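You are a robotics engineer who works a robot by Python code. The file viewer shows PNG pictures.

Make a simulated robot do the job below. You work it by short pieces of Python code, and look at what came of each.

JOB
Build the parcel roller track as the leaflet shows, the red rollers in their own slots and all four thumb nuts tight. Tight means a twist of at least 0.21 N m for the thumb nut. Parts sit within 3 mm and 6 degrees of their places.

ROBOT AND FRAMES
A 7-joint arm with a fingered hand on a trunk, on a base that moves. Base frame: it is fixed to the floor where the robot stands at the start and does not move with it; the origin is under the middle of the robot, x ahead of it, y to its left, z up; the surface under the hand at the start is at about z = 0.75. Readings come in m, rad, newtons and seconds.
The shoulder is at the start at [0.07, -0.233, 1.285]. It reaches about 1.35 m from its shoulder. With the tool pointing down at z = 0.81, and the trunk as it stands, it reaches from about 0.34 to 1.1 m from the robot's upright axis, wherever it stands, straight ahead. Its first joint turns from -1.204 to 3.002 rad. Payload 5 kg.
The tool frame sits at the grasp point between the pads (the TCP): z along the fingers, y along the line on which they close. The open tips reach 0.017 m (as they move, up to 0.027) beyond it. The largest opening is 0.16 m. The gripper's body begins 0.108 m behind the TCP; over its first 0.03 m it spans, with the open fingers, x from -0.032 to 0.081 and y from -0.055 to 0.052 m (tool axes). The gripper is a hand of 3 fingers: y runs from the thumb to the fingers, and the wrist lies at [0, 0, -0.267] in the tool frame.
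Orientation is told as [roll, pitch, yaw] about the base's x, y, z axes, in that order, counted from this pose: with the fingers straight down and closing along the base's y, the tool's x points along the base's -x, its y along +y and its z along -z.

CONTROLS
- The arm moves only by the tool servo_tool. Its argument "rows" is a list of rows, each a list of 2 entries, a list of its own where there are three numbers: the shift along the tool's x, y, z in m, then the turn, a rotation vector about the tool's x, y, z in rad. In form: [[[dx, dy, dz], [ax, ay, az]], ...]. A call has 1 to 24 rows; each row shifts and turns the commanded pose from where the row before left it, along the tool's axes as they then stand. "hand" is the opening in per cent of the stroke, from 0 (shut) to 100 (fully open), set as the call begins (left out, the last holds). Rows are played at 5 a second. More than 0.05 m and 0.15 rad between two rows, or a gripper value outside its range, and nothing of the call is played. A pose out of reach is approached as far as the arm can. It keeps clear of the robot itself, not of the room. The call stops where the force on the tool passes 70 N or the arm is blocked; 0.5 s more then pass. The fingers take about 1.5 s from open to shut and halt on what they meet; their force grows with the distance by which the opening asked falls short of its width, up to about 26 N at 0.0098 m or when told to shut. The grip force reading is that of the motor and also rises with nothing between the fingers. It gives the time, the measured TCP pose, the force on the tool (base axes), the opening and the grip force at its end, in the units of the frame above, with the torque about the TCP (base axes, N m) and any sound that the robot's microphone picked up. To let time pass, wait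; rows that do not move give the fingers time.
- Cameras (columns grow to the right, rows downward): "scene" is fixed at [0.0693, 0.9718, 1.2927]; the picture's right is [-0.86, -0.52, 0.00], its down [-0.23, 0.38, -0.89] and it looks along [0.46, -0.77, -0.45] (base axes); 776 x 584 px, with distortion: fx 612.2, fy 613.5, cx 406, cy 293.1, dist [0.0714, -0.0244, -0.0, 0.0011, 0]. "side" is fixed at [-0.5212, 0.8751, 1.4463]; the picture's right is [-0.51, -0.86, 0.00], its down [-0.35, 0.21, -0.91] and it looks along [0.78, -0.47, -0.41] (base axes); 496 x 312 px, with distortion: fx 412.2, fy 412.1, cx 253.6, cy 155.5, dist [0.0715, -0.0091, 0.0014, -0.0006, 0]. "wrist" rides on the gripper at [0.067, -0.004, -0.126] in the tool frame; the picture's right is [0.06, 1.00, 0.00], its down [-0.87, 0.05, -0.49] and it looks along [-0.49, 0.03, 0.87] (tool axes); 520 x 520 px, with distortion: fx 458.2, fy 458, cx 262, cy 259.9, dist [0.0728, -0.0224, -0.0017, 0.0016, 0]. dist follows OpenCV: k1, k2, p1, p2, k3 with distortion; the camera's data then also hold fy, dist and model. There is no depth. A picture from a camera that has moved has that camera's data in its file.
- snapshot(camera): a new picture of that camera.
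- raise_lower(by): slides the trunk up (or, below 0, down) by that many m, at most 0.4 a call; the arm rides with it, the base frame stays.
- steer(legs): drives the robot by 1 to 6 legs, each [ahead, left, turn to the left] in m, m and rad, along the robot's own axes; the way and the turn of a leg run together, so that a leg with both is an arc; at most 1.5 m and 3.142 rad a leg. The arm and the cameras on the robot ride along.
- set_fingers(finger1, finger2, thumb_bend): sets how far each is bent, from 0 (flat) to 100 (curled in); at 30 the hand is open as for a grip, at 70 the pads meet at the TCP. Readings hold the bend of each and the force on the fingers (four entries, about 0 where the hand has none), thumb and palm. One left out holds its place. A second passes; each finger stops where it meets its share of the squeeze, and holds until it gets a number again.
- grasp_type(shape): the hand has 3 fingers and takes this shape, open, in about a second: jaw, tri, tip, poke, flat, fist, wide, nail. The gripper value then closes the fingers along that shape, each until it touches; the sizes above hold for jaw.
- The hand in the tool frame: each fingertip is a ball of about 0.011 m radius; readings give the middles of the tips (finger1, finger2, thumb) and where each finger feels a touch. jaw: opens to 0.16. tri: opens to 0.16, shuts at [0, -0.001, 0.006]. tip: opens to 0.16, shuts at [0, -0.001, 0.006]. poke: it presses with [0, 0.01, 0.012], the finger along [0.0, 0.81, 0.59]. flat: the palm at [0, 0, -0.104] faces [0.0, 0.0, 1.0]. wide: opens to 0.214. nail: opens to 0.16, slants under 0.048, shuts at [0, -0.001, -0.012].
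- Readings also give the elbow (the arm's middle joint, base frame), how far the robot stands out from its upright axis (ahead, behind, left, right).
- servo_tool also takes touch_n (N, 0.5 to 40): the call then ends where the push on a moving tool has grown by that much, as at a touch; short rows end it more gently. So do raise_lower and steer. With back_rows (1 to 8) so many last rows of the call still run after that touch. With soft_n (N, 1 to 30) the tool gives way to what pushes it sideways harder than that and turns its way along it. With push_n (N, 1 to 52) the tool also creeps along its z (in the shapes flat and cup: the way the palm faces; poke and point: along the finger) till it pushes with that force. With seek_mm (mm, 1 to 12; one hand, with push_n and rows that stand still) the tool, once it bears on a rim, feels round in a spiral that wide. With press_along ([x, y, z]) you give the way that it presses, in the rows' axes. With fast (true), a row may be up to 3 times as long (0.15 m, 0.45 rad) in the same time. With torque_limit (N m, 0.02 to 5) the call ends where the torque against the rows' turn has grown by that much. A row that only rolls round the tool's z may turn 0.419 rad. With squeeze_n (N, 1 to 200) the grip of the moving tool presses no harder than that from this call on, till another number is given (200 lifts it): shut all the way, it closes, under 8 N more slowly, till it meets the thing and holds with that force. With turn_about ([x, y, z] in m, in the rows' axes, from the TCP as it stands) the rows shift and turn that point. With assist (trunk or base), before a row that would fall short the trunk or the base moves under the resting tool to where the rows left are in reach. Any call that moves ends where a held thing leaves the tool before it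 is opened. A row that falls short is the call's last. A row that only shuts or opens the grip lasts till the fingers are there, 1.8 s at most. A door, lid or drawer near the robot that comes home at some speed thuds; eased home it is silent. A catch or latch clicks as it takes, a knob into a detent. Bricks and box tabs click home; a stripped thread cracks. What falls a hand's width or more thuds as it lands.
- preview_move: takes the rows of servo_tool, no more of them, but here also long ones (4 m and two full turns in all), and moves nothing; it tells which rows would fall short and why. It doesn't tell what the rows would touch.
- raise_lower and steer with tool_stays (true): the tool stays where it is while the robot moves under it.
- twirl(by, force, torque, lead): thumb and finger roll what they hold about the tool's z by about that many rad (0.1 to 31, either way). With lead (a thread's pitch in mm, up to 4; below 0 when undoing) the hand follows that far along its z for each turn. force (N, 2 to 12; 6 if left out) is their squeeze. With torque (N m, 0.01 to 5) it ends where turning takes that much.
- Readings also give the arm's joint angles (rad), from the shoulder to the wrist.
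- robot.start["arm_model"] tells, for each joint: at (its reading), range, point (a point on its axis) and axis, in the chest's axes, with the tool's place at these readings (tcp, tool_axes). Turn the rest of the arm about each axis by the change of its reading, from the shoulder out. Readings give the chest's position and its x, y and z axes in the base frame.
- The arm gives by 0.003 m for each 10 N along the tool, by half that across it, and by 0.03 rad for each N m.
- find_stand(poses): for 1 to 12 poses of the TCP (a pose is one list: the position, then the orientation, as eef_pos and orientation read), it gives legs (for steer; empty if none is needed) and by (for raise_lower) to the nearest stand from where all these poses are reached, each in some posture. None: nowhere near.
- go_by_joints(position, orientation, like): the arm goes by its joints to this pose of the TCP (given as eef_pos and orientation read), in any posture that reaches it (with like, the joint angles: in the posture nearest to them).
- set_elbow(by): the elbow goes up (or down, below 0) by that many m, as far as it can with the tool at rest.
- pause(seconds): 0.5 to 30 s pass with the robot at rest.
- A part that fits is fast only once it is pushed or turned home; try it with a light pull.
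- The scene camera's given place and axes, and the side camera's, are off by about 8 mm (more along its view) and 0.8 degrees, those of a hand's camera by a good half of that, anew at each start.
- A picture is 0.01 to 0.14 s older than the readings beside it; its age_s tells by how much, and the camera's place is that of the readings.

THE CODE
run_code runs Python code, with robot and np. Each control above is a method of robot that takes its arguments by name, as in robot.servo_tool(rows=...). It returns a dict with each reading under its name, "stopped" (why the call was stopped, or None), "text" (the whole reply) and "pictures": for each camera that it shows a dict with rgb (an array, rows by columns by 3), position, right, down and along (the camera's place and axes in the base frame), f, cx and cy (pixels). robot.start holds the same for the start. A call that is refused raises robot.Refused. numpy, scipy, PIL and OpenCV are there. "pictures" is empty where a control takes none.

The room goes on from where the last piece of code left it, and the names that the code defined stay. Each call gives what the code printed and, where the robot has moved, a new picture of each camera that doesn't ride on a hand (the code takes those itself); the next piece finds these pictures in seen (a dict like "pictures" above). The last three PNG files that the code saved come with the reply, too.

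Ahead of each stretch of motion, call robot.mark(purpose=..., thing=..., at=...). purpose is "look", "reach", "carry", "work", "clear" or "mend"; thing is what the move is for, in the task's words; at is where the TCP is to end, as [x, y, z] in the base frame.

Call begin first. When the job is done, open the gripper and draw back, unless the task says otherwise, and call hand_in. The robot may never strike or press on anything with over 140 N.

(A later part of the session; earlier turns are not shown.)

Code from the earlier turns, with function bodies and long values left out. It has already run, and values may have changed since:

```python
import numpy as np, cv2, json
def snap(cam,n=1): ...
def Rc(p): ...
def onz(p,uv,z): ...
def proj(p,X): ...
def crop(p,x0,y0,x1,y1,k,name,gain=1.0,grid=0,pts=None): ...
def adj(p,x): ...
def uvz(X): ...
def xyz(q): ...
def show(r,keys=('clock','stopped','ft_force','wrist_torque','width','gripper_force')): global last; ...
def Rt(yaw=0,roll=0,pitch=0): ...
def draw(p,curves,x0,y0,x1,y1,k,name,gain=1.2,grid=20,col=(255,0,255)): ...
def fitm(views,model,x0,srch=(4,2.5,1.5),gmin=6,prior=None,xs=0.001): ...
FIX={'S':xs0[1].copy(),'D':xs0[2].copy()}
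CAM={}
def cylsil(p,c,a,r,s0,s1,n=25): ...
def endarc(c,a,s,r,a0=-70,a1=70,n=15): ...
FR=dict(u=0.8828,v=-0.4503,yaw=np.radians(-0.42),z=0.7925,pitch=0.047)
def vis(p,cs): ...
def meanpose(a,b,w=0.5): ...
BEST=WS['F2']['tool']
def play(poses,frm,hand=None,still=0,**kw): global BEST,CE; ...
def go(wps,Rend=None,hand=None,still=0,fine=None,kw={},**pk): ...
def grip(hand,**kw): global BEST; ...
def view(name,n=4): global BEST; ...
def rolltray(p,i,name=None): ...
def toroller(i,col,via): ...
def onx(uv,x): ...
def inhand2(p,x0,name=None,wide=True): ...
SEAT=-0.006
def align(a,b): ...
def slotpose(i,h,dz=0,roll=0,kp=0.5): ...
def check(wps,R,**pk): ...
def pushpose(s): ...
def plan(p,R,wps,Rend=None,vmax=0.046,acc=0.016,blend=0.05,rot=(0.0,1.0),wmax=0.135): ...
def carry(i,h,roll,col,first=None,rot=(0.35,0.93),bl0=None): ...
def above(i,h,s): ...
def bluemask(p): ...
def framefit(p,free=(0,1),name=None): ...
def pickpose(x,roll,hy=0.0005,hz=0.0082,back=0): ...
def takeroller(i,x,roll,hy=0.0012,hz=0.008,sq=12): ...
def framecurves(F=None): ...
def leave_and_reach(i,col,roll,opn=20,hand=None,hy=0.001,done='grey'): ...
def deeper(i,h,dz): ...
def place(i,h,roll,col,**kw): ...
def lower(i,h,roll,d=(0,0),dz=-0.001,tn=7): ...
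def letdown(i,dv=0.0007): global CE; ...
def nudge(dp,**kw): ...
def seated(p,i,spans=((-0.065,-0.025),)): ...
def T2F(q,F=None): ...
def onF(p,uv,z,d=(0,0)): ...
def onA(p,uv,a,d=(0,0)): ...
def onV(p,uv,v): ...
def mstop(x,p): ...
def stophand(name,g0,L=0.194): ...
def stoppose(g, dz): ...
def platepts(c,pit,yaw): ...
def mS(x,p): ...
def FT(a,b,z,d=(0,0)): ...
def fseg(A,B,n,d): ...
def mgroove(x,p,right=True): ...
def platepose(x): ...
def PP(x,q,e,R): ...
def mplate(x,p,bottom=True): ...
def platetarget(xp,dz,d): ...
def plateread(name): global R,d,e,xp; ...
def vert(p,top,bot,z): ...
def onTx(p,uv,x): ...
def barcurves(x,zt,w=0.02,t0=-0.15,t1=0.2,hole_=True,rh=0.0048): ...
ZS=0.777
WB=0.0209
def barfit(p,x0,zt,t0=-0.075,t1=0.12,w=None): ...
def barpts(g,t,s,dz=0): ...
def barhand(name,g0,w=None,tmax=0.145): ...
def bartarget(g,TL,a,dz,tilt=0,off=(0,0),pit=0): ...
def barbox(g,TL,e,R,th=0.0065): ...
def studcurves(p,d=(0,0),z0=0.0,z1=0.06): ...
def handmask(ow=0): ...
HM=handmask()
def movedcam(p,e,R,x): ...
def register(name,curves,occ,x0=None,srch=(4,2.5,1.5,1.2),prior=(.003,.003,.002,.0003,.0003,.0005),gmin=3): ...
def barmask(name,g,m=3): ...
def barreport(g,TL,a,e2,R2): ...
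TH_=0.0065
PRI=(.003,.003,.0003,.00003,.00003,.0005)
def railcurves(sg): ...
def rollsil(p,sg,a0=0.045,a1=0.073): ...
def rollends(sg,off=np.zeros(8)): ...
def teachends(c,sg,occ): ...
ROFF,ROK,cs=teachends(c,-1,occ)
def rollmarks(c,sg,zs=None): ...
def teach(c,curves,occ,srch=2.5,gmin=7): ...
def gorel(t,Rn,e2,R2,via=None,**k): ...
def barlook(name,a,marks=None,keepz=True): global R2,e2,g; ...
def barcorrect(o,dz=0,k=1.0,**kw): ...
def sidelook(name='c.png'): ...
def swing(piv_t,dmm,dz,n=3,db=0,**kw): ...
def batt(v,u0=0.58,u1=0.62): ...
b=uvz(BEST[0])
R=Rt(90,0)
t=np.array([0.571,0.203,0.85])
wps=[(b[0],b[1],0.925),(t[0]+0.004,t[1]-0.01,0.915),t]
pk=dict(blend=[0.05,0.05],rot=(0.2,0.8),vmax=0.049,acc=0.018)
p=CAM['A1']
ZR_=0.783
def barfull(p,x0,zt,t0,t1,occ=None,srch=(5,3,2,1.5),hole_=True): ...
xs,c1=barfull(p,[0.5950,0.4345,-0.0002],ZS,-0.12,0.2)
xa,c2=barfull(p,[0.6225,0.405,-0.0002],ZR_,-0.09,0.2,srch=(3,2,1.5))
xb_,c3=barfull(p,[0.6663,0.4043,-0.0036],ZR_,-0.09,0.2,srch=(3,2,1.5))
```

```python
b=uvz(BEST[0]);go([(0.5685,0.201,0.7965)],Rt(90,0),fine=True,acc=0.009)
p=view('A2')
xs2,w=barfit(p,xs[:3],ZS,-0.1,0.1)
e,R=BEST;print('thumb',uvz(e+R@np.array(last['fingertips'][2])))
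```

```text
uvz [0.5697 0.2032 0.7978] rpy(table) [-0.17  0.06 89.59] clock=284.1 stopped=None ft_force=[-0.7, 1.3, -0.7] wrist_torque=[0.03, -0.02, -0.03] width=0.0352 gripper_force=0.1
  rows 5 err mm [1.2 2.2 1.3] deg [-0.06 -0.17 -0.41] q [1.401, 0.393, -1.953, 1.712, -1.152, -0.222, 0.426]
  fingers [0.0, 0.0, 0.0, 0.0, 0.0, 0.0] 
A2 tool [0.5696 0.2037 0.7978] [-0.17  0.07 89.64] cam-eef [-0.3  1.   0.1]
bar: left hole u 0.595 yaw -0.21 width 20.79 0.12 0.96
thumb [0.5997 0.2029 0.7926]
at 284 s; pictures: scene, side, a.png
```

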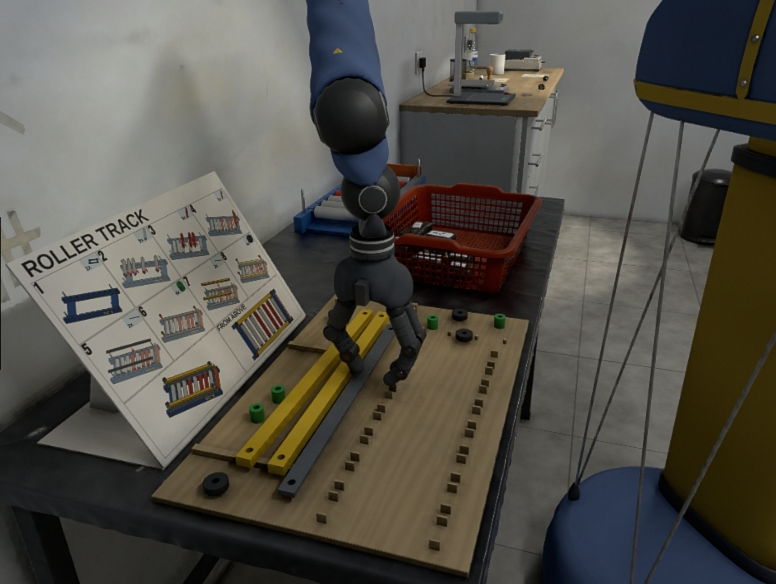

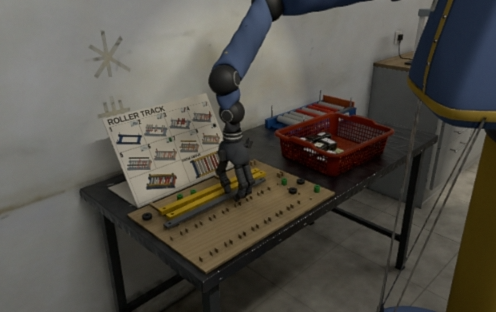

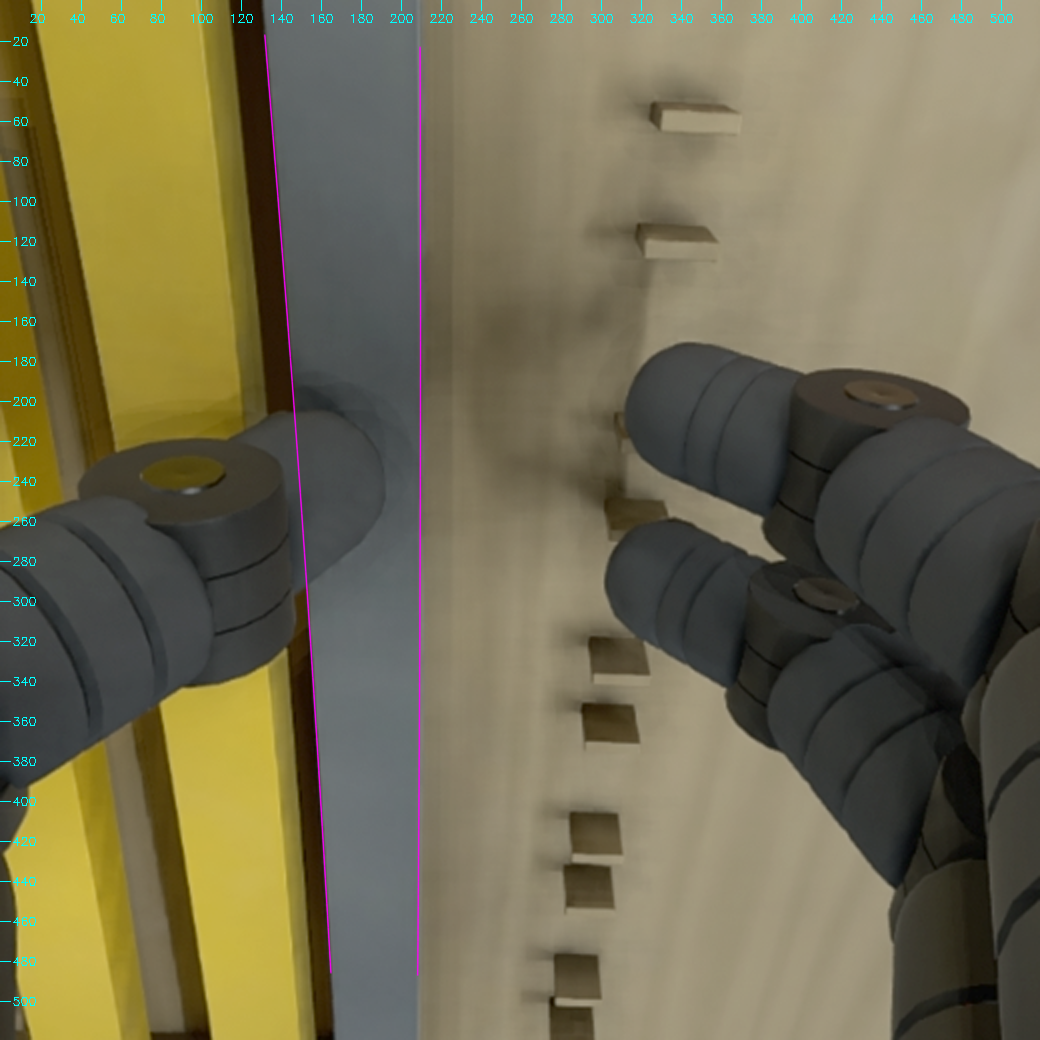

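```python
b=uvz(BEST[0])
go([b+[0.001,0,-0.0025],b+[0.008,-0.0005,-0.003],b+[0.014,-0.001,-0.0058],b+[0.026,-0.001,-0.007]],Rt(90,0),fine=True,acc=0.003,vmax=0.005,blend=0.002,kw=dict(touch_n=14))
p=view('A3');crop(p,0,0,520,520,2,'a.png',1.3,20)
e,R=BEST;print('thumb',uvz(e+R@np.array(last['fingertips'][2])),last['touch'])
S=adj(snap('scene',6),FIX['S']);crop(S,170,290,420,520,4,'b.png',1.4,20)
```

```text
uvz [0.5977 0.2018 0.7922] rpy(table) [ 0.    0.11 90.16] clock=285.8 stopped=None ft_force=[0.3, -0.4, 0.0] wrist_torque=[-0.01, -0.05, -0.01] width=0.0351 gripper_force=0.1
  rows 7 err mm [ 2.1 -0.9  1.4] deg [-0.11 -0.    0.16] q [1.401, 0.41, -1.955, 1.672, -1.138, -0.204, 0.363]
  fingers [0.0, 0.0, 0.0, 0.0, 0.4, 0.0] 
A3 tool [0.5973 0.2025 0.7922] [-0.04  0.09 90.23] cam-eef [-0.6  1.4  0. ]
thumb [0.6254 0.2022 0.7865] [None, None, [0.0001, -0.0393, 0.0098]]
at 286 s; pictures: scene, side, a.png, b.png
```

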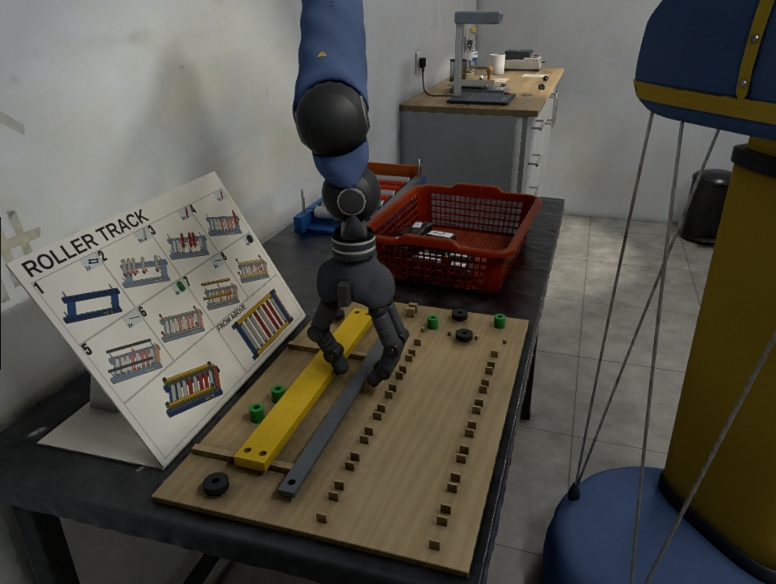

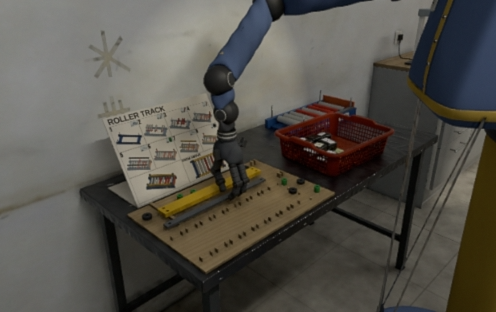

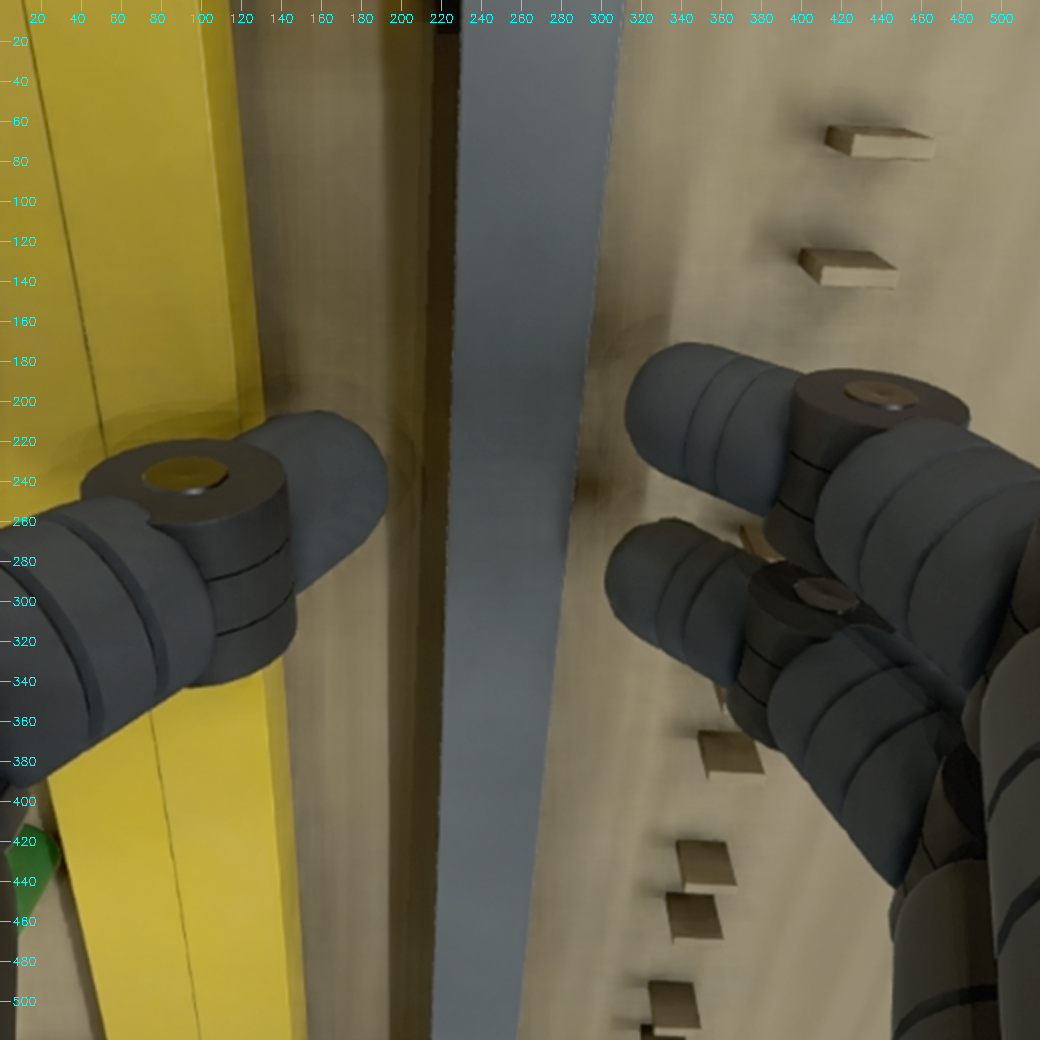

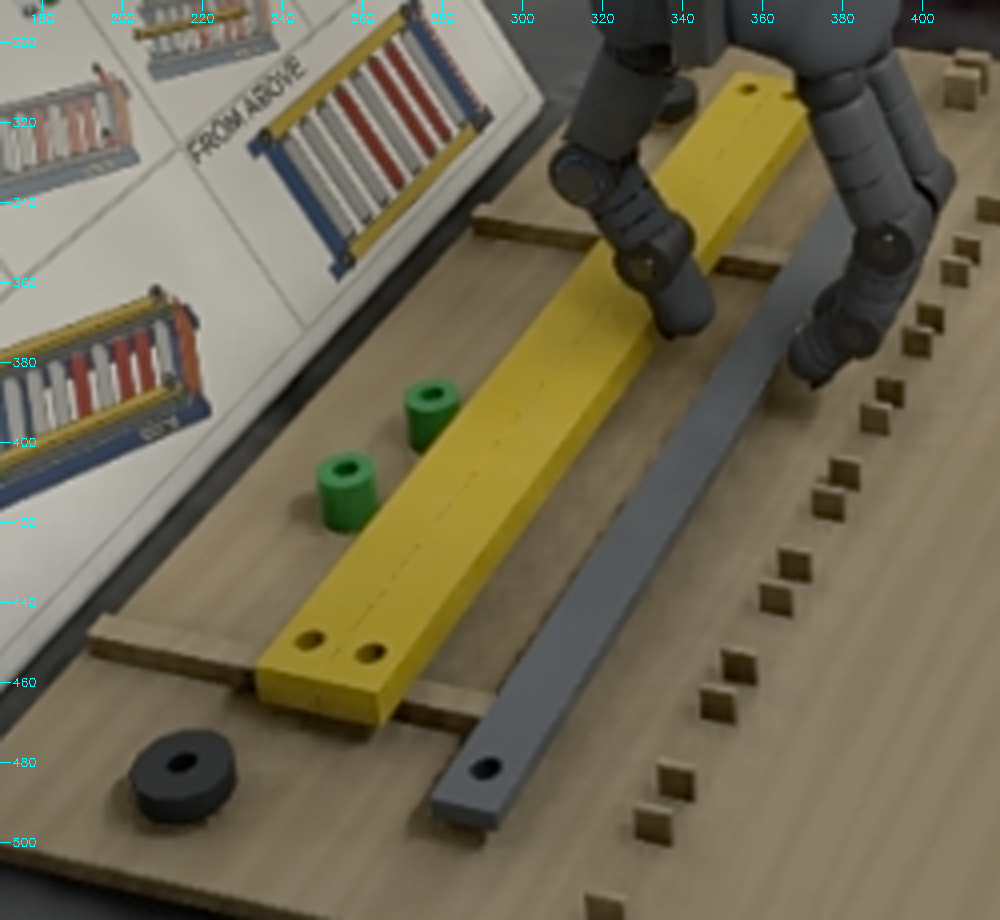

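```python
print([uvz(onz(p,uv,ZR_)) for uv in((100.5,10),(117,180),(134,400),(144,510))])
xs3,w=barfit(p,xs[:3],ZS,-0.1,0.1)
b=uvz(BEST[0]);uc=xs3[0]+0.19*xs3[2]*10
go([(uc-0.0003,0.215,b[2]-0.001),(uc-0.0005,0.2435,0.787),(uc-0.0005,0.2442,0.7788)],Rt(90+np.degrees(xs3[2]*10),0),fine=True,acc=0.005,vmax=0.012,blend=0.005,hand=16.5,kw=dict(touch_n=10))
p=view('A4');xs4,w=barfit(p,xs[:3],ZS,-0.06,0.13)
e,R=BEST;print('tips',[uvz(e+R@np.array(q)) for q in last['fingertips']],last['touch'])
```

```text
[array([0.6373, 0.1419, 0.783 ]), array([0.6377, 0.185 , 0.783 ]), array([0.6389, 0.2748, 0.783 ]), array([0.6387, 0.3435, 0.783 ])]
bar: left hole u 0.5963 yaw -0.12 width 20.79 0.23 1.0
uvz [0.5931 0.2457 0.7773] rpy(table) [ 0.11  0.06 89.76] clock=288.4 stopped=None ft_force=[-0.7, 0.1, 0.6] wrist_torque=[-0.01, -0.02, -0.03] width=0.0269 gripper_force=0.0
  rows 7 err mm [-2.2  1.5 -1.5] deg [-0.06  0.11 -0.12] q [1.386, 0.333, -1.951, 1.562, -1.129, -0.173, 0.347]
  fingers [0.0, 0.1, 0.0, 0.1, 0.6, 0.0] 
A4 tool [0.5937 0.2458 0.7781] [ 0.08  0.14 89.8 ] cam-eef [1.  0.1 1.6]
bar: left hole u 0.5948 yaw -0.07 width 20.81 0.21 1.0
tips [array([0.5693, 0.231 , 0.7726]), array([0.5702, 0.261 , 0.7712]), array([0.6187, 0.2449, 0.7731])] [None, None, [0.0, -0.0433, -0.0045]]
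at 288 s; pictures: scene, side, a.png
```

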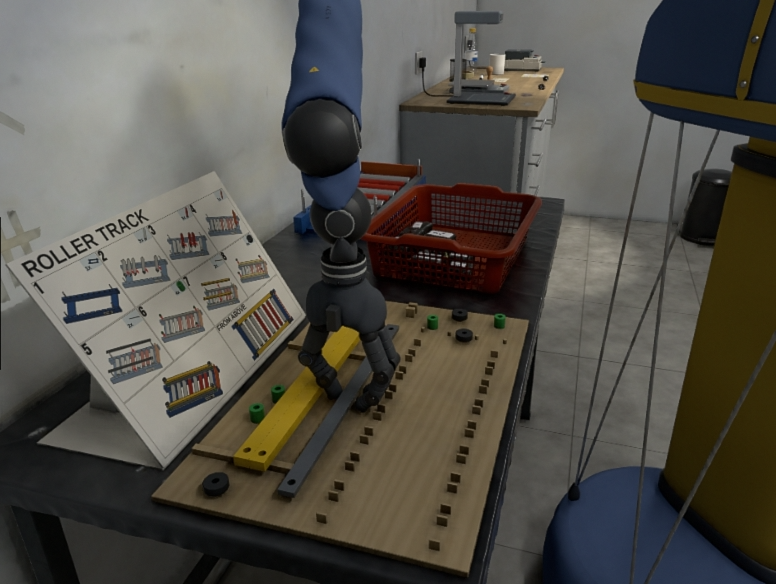

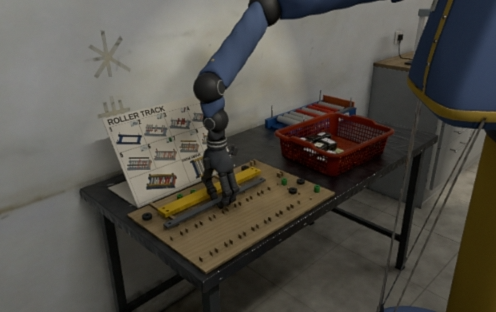

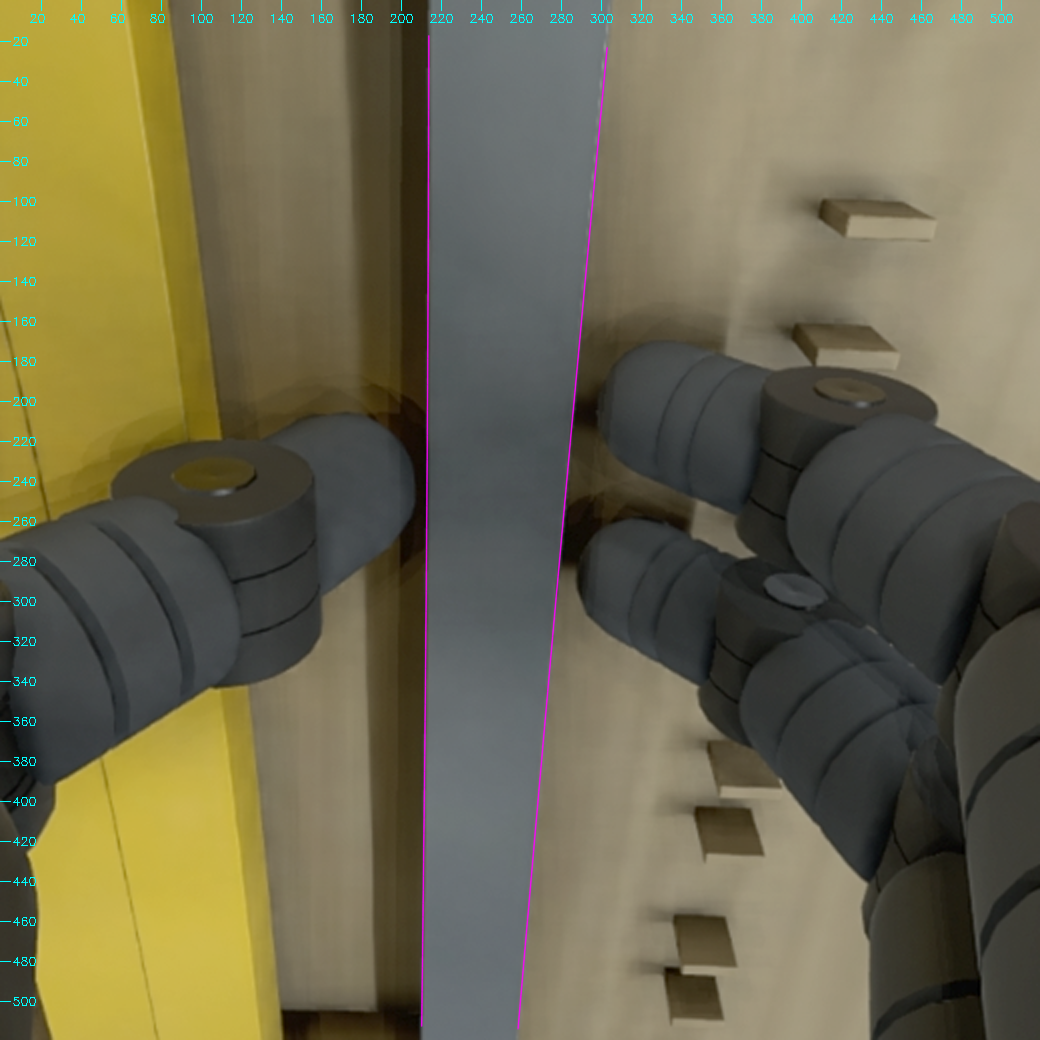

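```python
grip(0,squeeze_n=22)
p=view('A5');g,cs=barhand('A5',[0.0,0.0015,0,0])
def pegfit(p,v0,z=0.7712):
    f=lambda x,p:[xyz(np.linspace((0.5395,x[0]+s,z),(0.5475,x[0]+s,z),12)) for s in(-0.0015,0.0015)]
    x,er,fr=fitm(p,f,[v0],(3,2,1.5),gmin=3);return x[0],[proj(p,c) for c in f(x,p)]
dv=[];cc=[]
for v0 in(0.2025,0.3085,0.3265,0.361,0.379):
    a,_=pegfit(CAM['A1'],v0);b_,c_=pegfit(p,a);dv.append(b_-a);cc+=c_;print(round(a,4),round(b_,4))
draw(p,[proj(p,c) for c in cs]+cc,0,0,520,520,2,'a.png',1.4)
TL=xs[1]+np.median(dv)-uvz(BEST[0])[1];print(TL)
```

```text
uvz [0.5933 0.246  0.7771] rpy(table) [ 0.17  0.06 89.76] clock=289.3 stopped=None ft_force=[-0.4, -0.4, 0.0] wrist_torque=[0.05, 0.01, -0.01] width=0.0163 gripper_force=22.3
  fingers [5.0, 5.8, 0.0, 0.0, 10.6, 0.0] 
  tips [[0.0147, 0.0179, 0.0057], [-0.0155, 0.0183, 0.0068], [0.0001, -0.0205, 0.0049]]
A5 tool [0.5938 0.246  0.7778] [ 0.13  0.13 89.8 ] cam-eef [1.  0.1 1.5]
bar in tool: y,z mm [-0.85  1.56] yaw,pitch [0.13 0.34] 0.18 0.94
0.2033 0.2037
0.3078 0.3081
0.3261 0.3263
0.3604 0.3605
0.3755 0.3758
0.1883820160088364
at 289 s; pictures: scene, side, a.png
```

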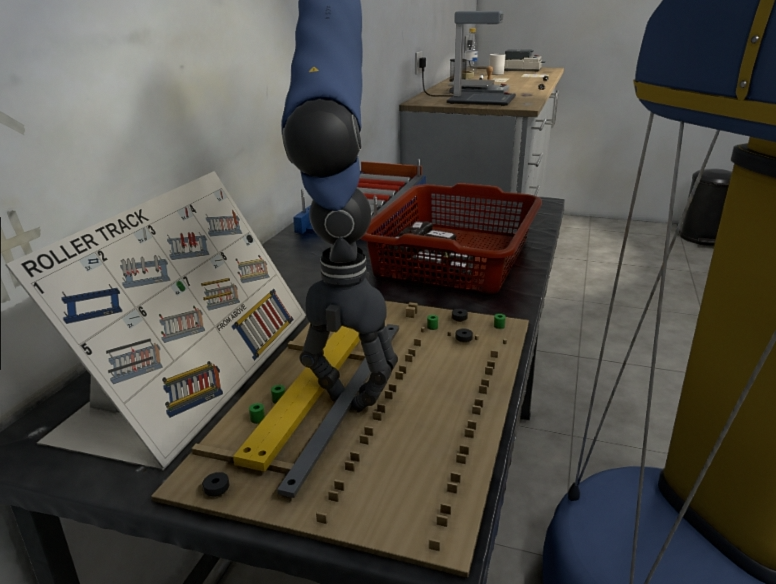

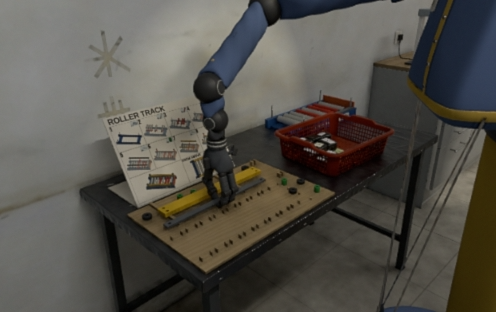

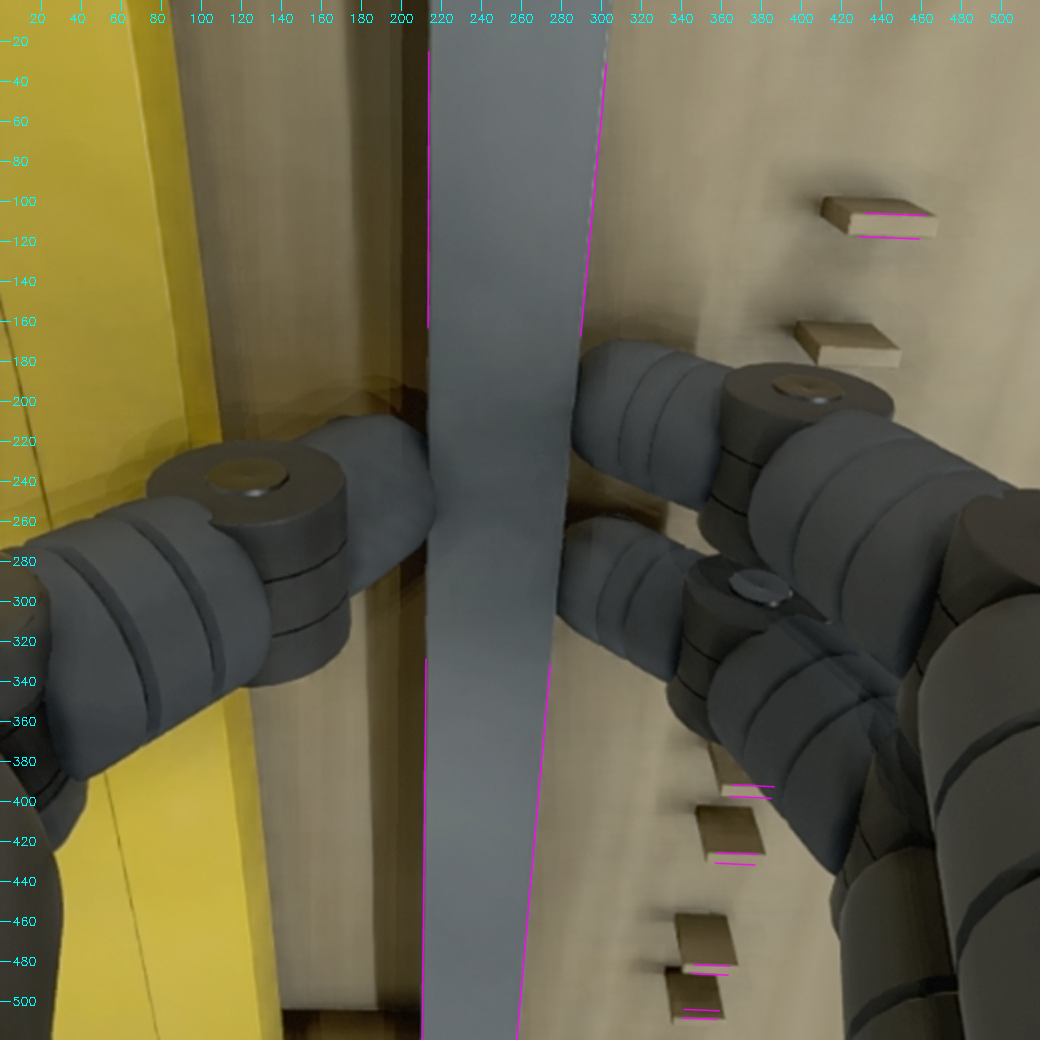

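```python
g[1]=0.0012;g[3]=0.0
LEAN=-7.5
t,Rn=bartarget(g,TL,0.096,0.085,LEAN,off=(-0.012,0.0006));t=uvz(t);b=uvz(BEST[0])
robot.mark(purpose='carry',thing='grey strip',at=list(bartarget(g,TL,0.096,0.03,LEAN)[0]))
wps=[(b[0],b[1],0.91),(0.76,-0.22,0.91),(t[0]-0.03,t[1]+0.02,0.905),t]
pk=dict(acc=0.01,vmax=0.046,blend=[0.06,0.15,0.05],rot=(0.3,0.8))
if check(wps,Rn,**pk):
    go(wps,Rn,**pk)
    p=view('A6');g,cs=barhand('A6',g);draw(p,[proj(p,c) for c in cs]+vis(p,railcurves(1)),0,0,520,520,2,'a.png',1.4);print(last['fingertips'],last['touch'])
    e2,R2=BEST;barreport(g,TL,0.096,e2,R2)
    S=adj(snap('scene',12),FIX['S']);draw(S,[proj(S,c) for c in barbox(g,TL,e2,R2)+studcurves(S)],285,110,395,225,9,'b.png',1.6,10)
```

```text
preview: every row is in reach
uvz [ 0.9623 -0.6104  0.8803] rpy(table) [-7.51 -0.17 89.31] clock=296.4 stopped=None ft_force=[-0.8, -0.5, -2.3] wrist_torque=[0.0, 0.0, 0.02] width=0.0162 gripper_force=22.4
  rows 28 err mm [-0.5  0.4 -0.3] deg [ 0.15 -0.01 -0.08] q [1.452, 1.658, -1.918, 1.531, -0.993, -0.047, -0.995]
  fingers [9.7, 10.2, 0.0, 0.1, 19.6, 0.1] 
A6 tool [ 0.9623 -0.6102  0.8806] [-7.53 -0.19 89.39] cam-eef [0.  0.4 0.6]
bar in tool: y,z mm [-0.53  0.58] yaw,pitch [-0.23 -0.18] 0.25 0.93
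[[0.0147, 0.0179, 0.0057], [-0.0155, 0.0183, 0.0068], [0.0009, -0.0187, 0.0041]] [[0.015, 0.0104, 0.0054], [-0.0156, 0.0102, 0.0067], [0.0, -0.0111, 0.0045]]
left hole bottom - stud top (a,b,z) mm [-10.99   1.2   20.48]
right hole bottom - stud top (a,b,z) mm [-13.17   1.22  17.82]
at 296 s; pictures: scene, side, a.png, b.png
```

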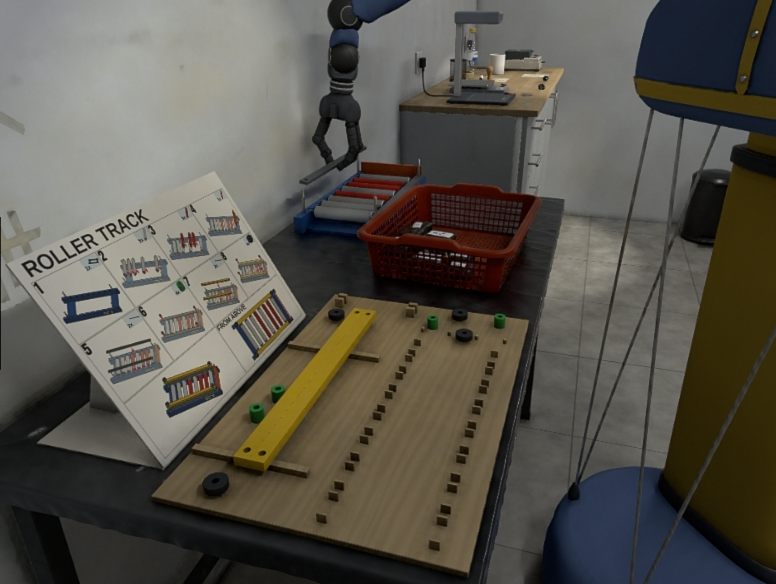

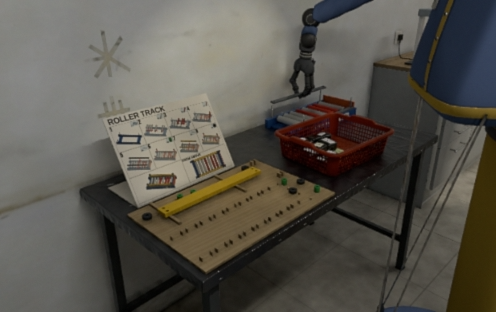

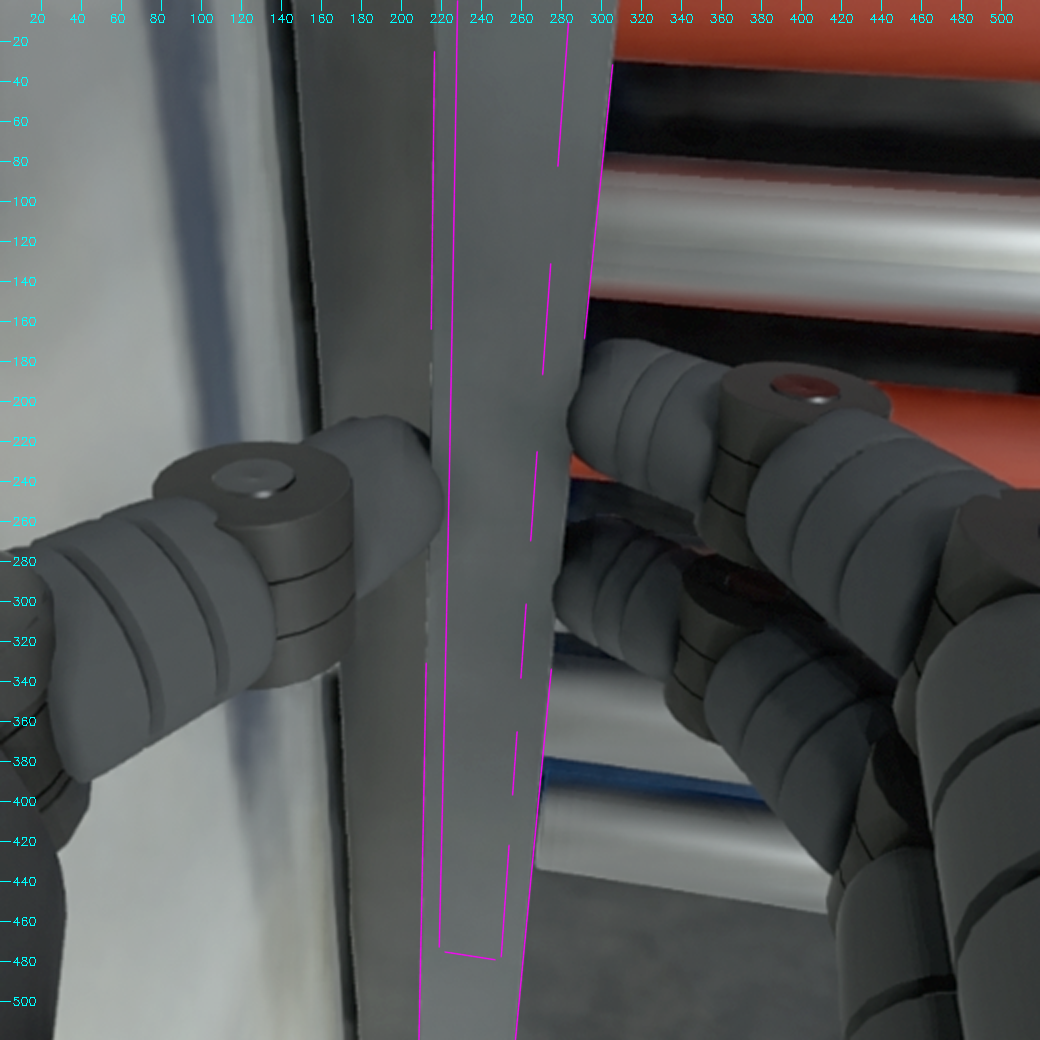

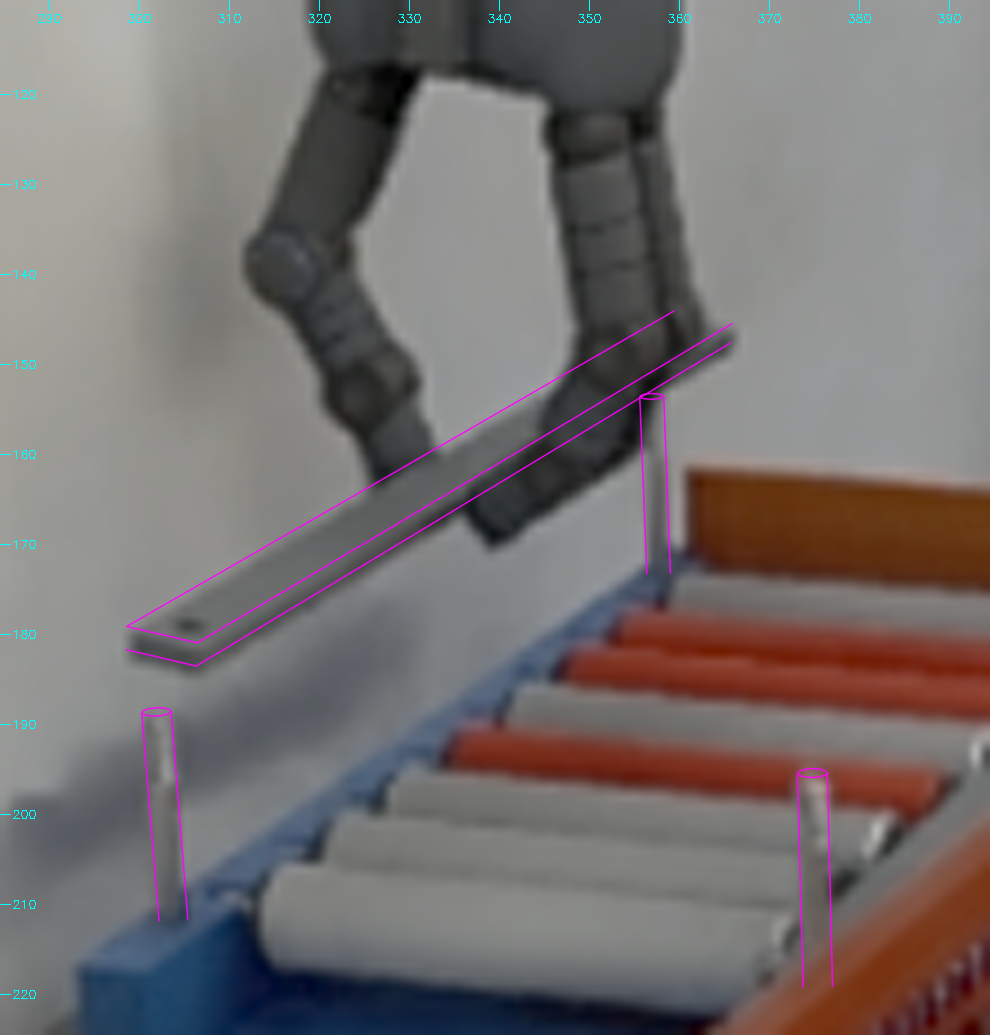

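```python
ed=[]
for k in('F8','F9'):
    c=CAM[k];dd=framefit(c,free=(0,1,2));F=dict(FR);F['u']+=dd[0];F['v']+=dd[1];F['yaw']+=dd[2]*10
    v0,v1=(-0.55,-0.37) if k=='F8' else (-0.86,-0.66)
    x,er,fr=fitm(c,lambda x,p:[xyz(np.linspace((x[0],v0,0.752),(x[1],v1,0.752),60))],[1.0285,1.0285],(3,2,1.5),gmin=4)
    ed+=[T2F([x[0],v0,0.752],F),T2F([x[1],v1,0.752],F)];print(k,x,er)
ed=np.array(ed);print(ed*1000);pe=np.polyfit(ed[:,1],ed[:,0],1)
TEDGE=np.array([FT(np.polyval(pe,b),b,0.752-FR['z']) for b in np.linspace(-0.3,0.15,120)])
def farmarks(c,ends=True):
    ax=FT(1,0,0)-FT(0,0,0);o=[TEDGE]
    for i in range(8):
        cen=FT(0,-i*0.046,SEAT+0.0013);dd=T2F(uvz(c['position']))-T2F(uvz(cen));an=np.degrees(np.arctan2(dd[1],dd[2]))
        sl=cylsil(c,cen,ax,0.015,0.035,0.072,14);bb=[T2F(uvz(s[0]))[1] for s in sl]
        o+=sl if i>=3 else [sl[int(np.argmax(bb))]]
        if ends and ROK[i]:o+=[endarc(cen+ax*ROFF[i],ax,0.077,0.0147,an-50,an+40,20)]
    return o
c,e2,R2,pts=register('A6',farmarks(p,False),HM|barmask('A6',g,3),prior=PRI)
draw(c,[[q] for q in pts],120,0,420,520,2,'c.png',1.4)
g[1]=0.0015;g[3]=0.0
barreport(g,TL,0.096,e2,R2)
```

```text
frame offset in this view mm [-0.85 -0.58 -0.22] fit 0.23 0.98 n 337
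F8 [1.0299 1.0298] 0.11153156235973977
frame offset in this view mm [ 0.31  0.38 -0.02] fit 0.24 1.0 n 309
F9 [1.0306 1.0318] 0.06855557343555772
[[ 150.5946  -96.5358  -42.5   ]
 [ 148.6059   83.4533  -42.5   ]
 [ 152.6253 -407.7831  -42.5   ]
 [ 152.0665 -207.7805  -42.5   ]]
register: shift mm [-3.66 -1.47 -1.38] rot deg [0.001 0.    0.049] res 0.25 n 135
left hole bottom - stud top (a,b,z) mm [-14.61  -0.29  17.6 ]
right hole bottom - stud top (a,b,z) mm [-16.61  -0.28  16.12]
at 296 s; pictures: c.png
```

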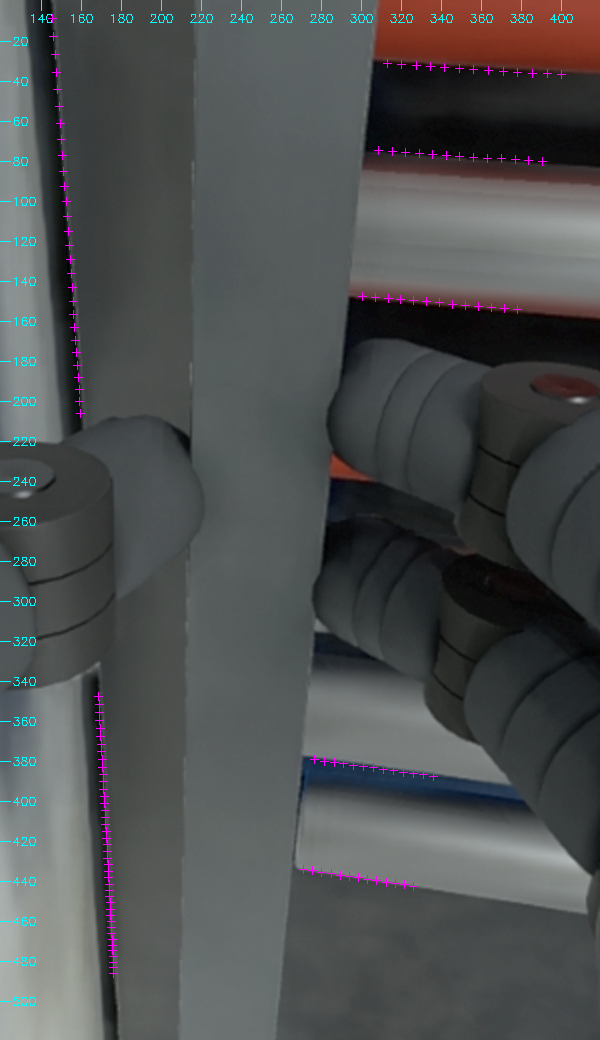

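```python
e,R=BEST;c,e2,R2=movedcam(p,e,R,np.array([-0.001,-0.0015,-0.0014,0,0,np.radians(0.05)/10]))
t,Rn=bartarget(g,TL,0.096,0.060+TH_+0.006,LEAN,off=(-0.0005,0.0006),pit=-0.010)
gorel(t,Rn,e2,R2,acc=0.004,vmax=0.005,rot=(0,0.7),kw=dict(touch_n=7))
def farlook(name):
    p=view(name);m=farmarks(p)[1:]+railcurves(1)[1:2]+railcurves(1)[3:];return barlook(name,0.096,m)
def sidelook(far=True):
    D=adj(snap('side',12),FIX['D']);S=adj(snap('scene',12),FIX['S'])
    draw(S,[proj(S,c) for c in barbox(g,TL,e2,R2)+studcurves(S)],*((285,135,375,215) if far else (345,140,435,215)),11,'b.png',1.6,10)
    draw(D,[proj(D,c) for c in barbox(g,TL,e2,R2)+studcurves(D)],*((260,72,340,122) if far else (285,80,365,130)),13,'c.png',1.6,10)
o=farlook('A7');sidelook()
```

```text
uvz [ 0.9739 -0.6111  0.869 ] rpy(table) [-7.51  0.63 89.94] clock=297.8 stopped=None ft_force=[-0.3, -0.7, -1.0] wrist_torque=[-0.03, 0.02, 0.0] width=0.0162 gripper_force=21.9
  rows 5 err mm [-1.7 -1.7 -0.8] deg [-0.03 -0.01  0.24] q [1.436, 1.627, -1.927, 1.496, -0.976, -0.045, -1.004]
  fingers [9.6, 10.2, 0.1, 0.0, 19.6, 0.1] 
A7 tool [ 0.9737 -0.6103  0.869 ] [-7.56  0.68 89.88] cam-eef [-0.5  1.7 -0.1]
A7 tool [ 0.9737 -0.6103  0.869 ] [-7.56  0.68 89.88] cam-eef [-0.5  1.7 -0.1]
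bar in tool: y,z mm [-0.57  0.63] yaw,pitch [-0.23 -0.17] 0.18 0.93
 y -0.56 yaw -0.224
register: shift mm [ 0.29 -1.29 -0.71] rot deg [ 0.001 -0.001  0.036] res 0.21 n 175
left hole bottom - stud top (a,b,z) mm [-0.83 -0.18  3.75]
right hole bottom - stud top (a,b,z) mm [ 0.29 -0.15  8.08]
at 298 s; pictures: scene, side, a.png, b.png, c.png
```

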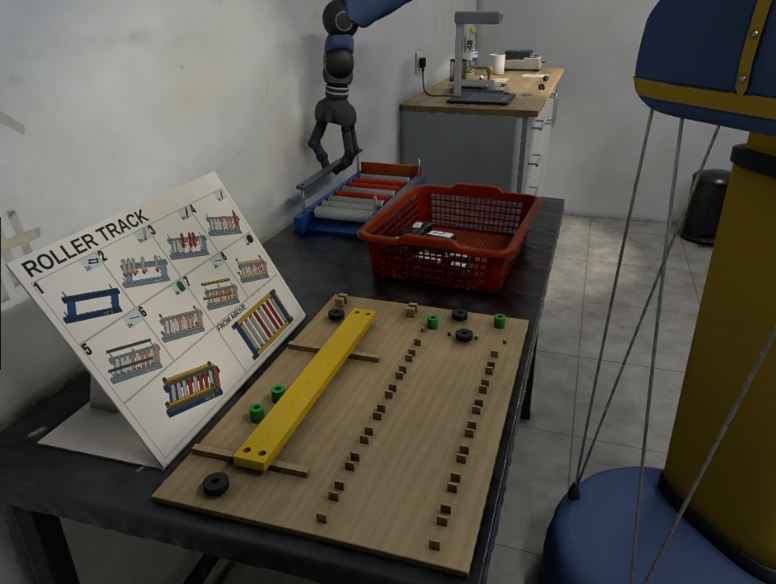

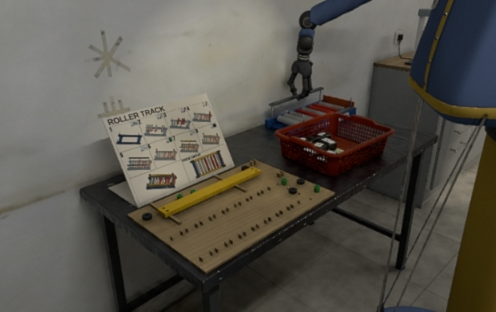

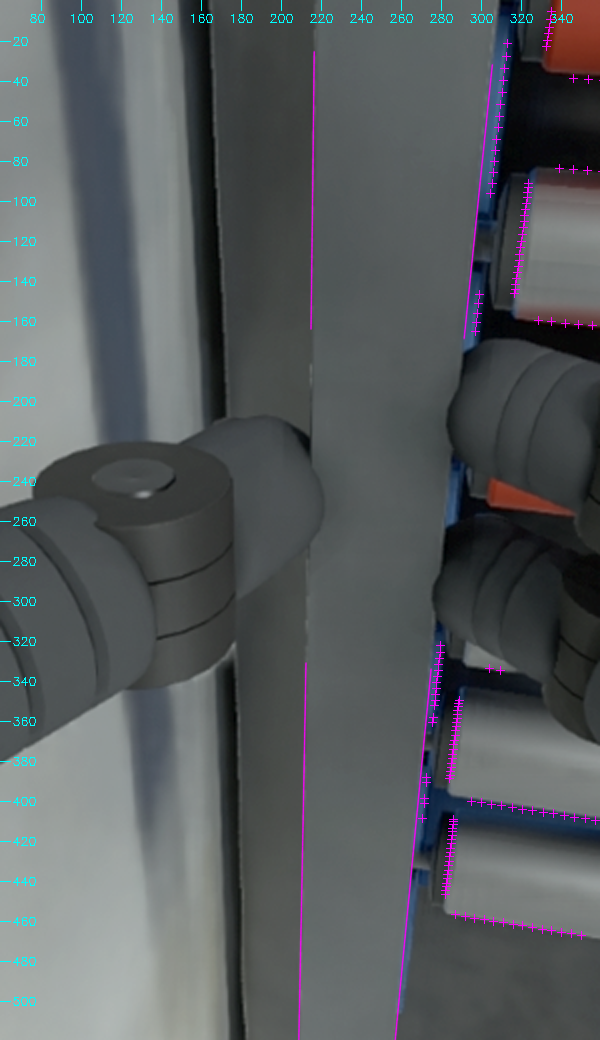

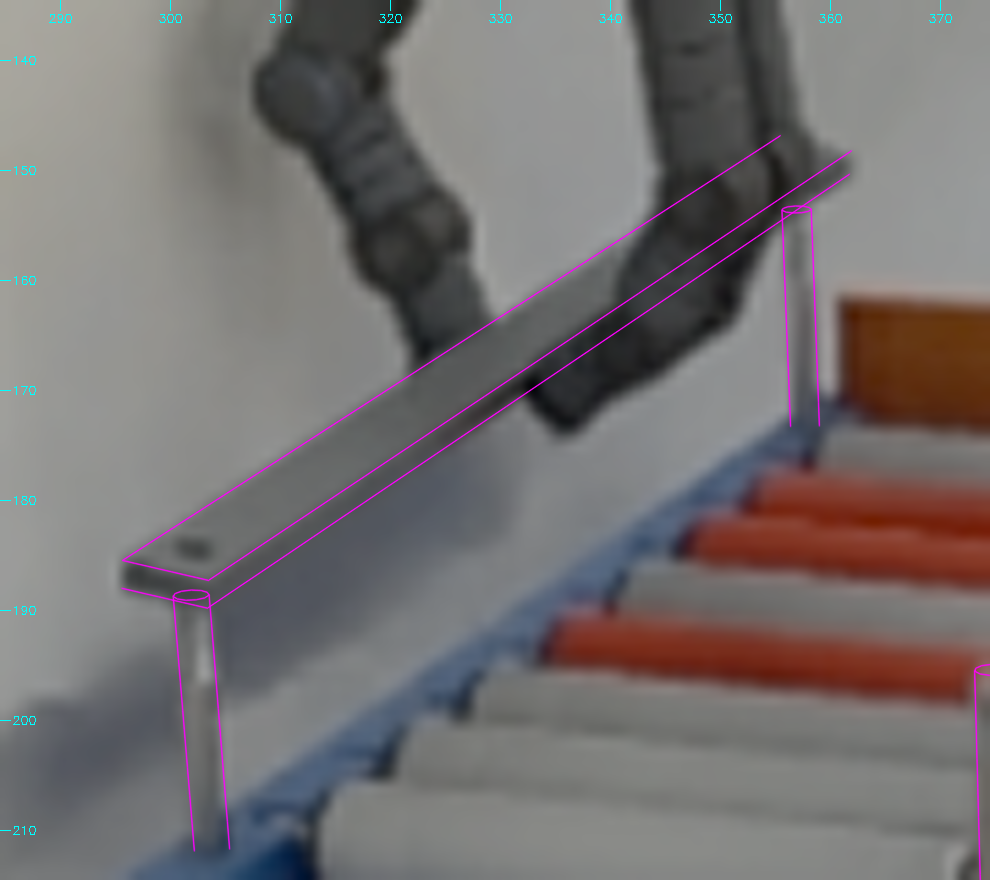

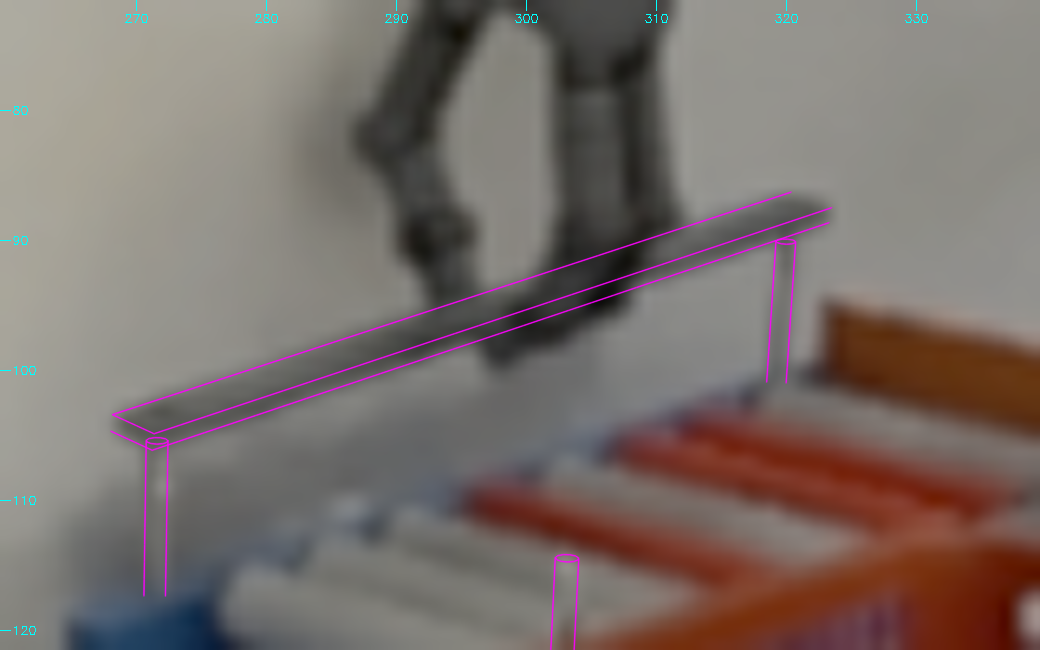

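```python
b=uvz(BEST[0]);go([b+[0.0005,0.0005,-0.002],b+[0.0005,0.0005,-0.0065]],BEST[1],fine=True,acc=0.003,vmax=0.004,blend=0.001)
def farlook(name):
    p=CAM['A7'];m=farmarks(p)[1:]+railcurves(1)[1:2]+railcurves(1)[3:];return barlook(name,0.096,m)
o=farlook('A8');sidelook()
```

```text
uvz [ 0.9752 -0.6093  0.8631] rpy(table) [-7.51  0.63 89.94] clock=298.8 stopped=None ft_force=[0.0, 0.0, -1.7] wrist_torque=[0.0, 0.03, -0.01] width=0.0163 gripper_force=21.6
  rows 3 err mm [1.  0.5 0.6] deg [0.05 0.05 0.06] q [1.428, 1.62, -1.934, 1.489, -0.96, -0.042, -1.0]
  fingers [9.9, 10.1, 0.0, 0.0, 19.6, 0.0] 
A8 tool [ 0.9752 -0.6094  0.8635] [-7.62  0.66 89.88] cam-eef [-0.1 -0.3  0.7]
bar in tool: y,z mm [-0.56  0.42] yaw,pitch [-0.36 -0.48] 0.21 0.92
 y -0.55 yaw -0.357
register: shift mm [ 0.1  -1.27 -1.31] rot deg [ 0.002 -0.001 -0.026] res 0.33 n 206
left hole bottom - stud top (a,b,z) mm [ 1.08  0.67 -2.23]
right hole bottom - stud top (a,b,z) mm [0.98 0.69 1.85]
at 299 s; pictures: scene, side, a.png, b.png, c.png
```

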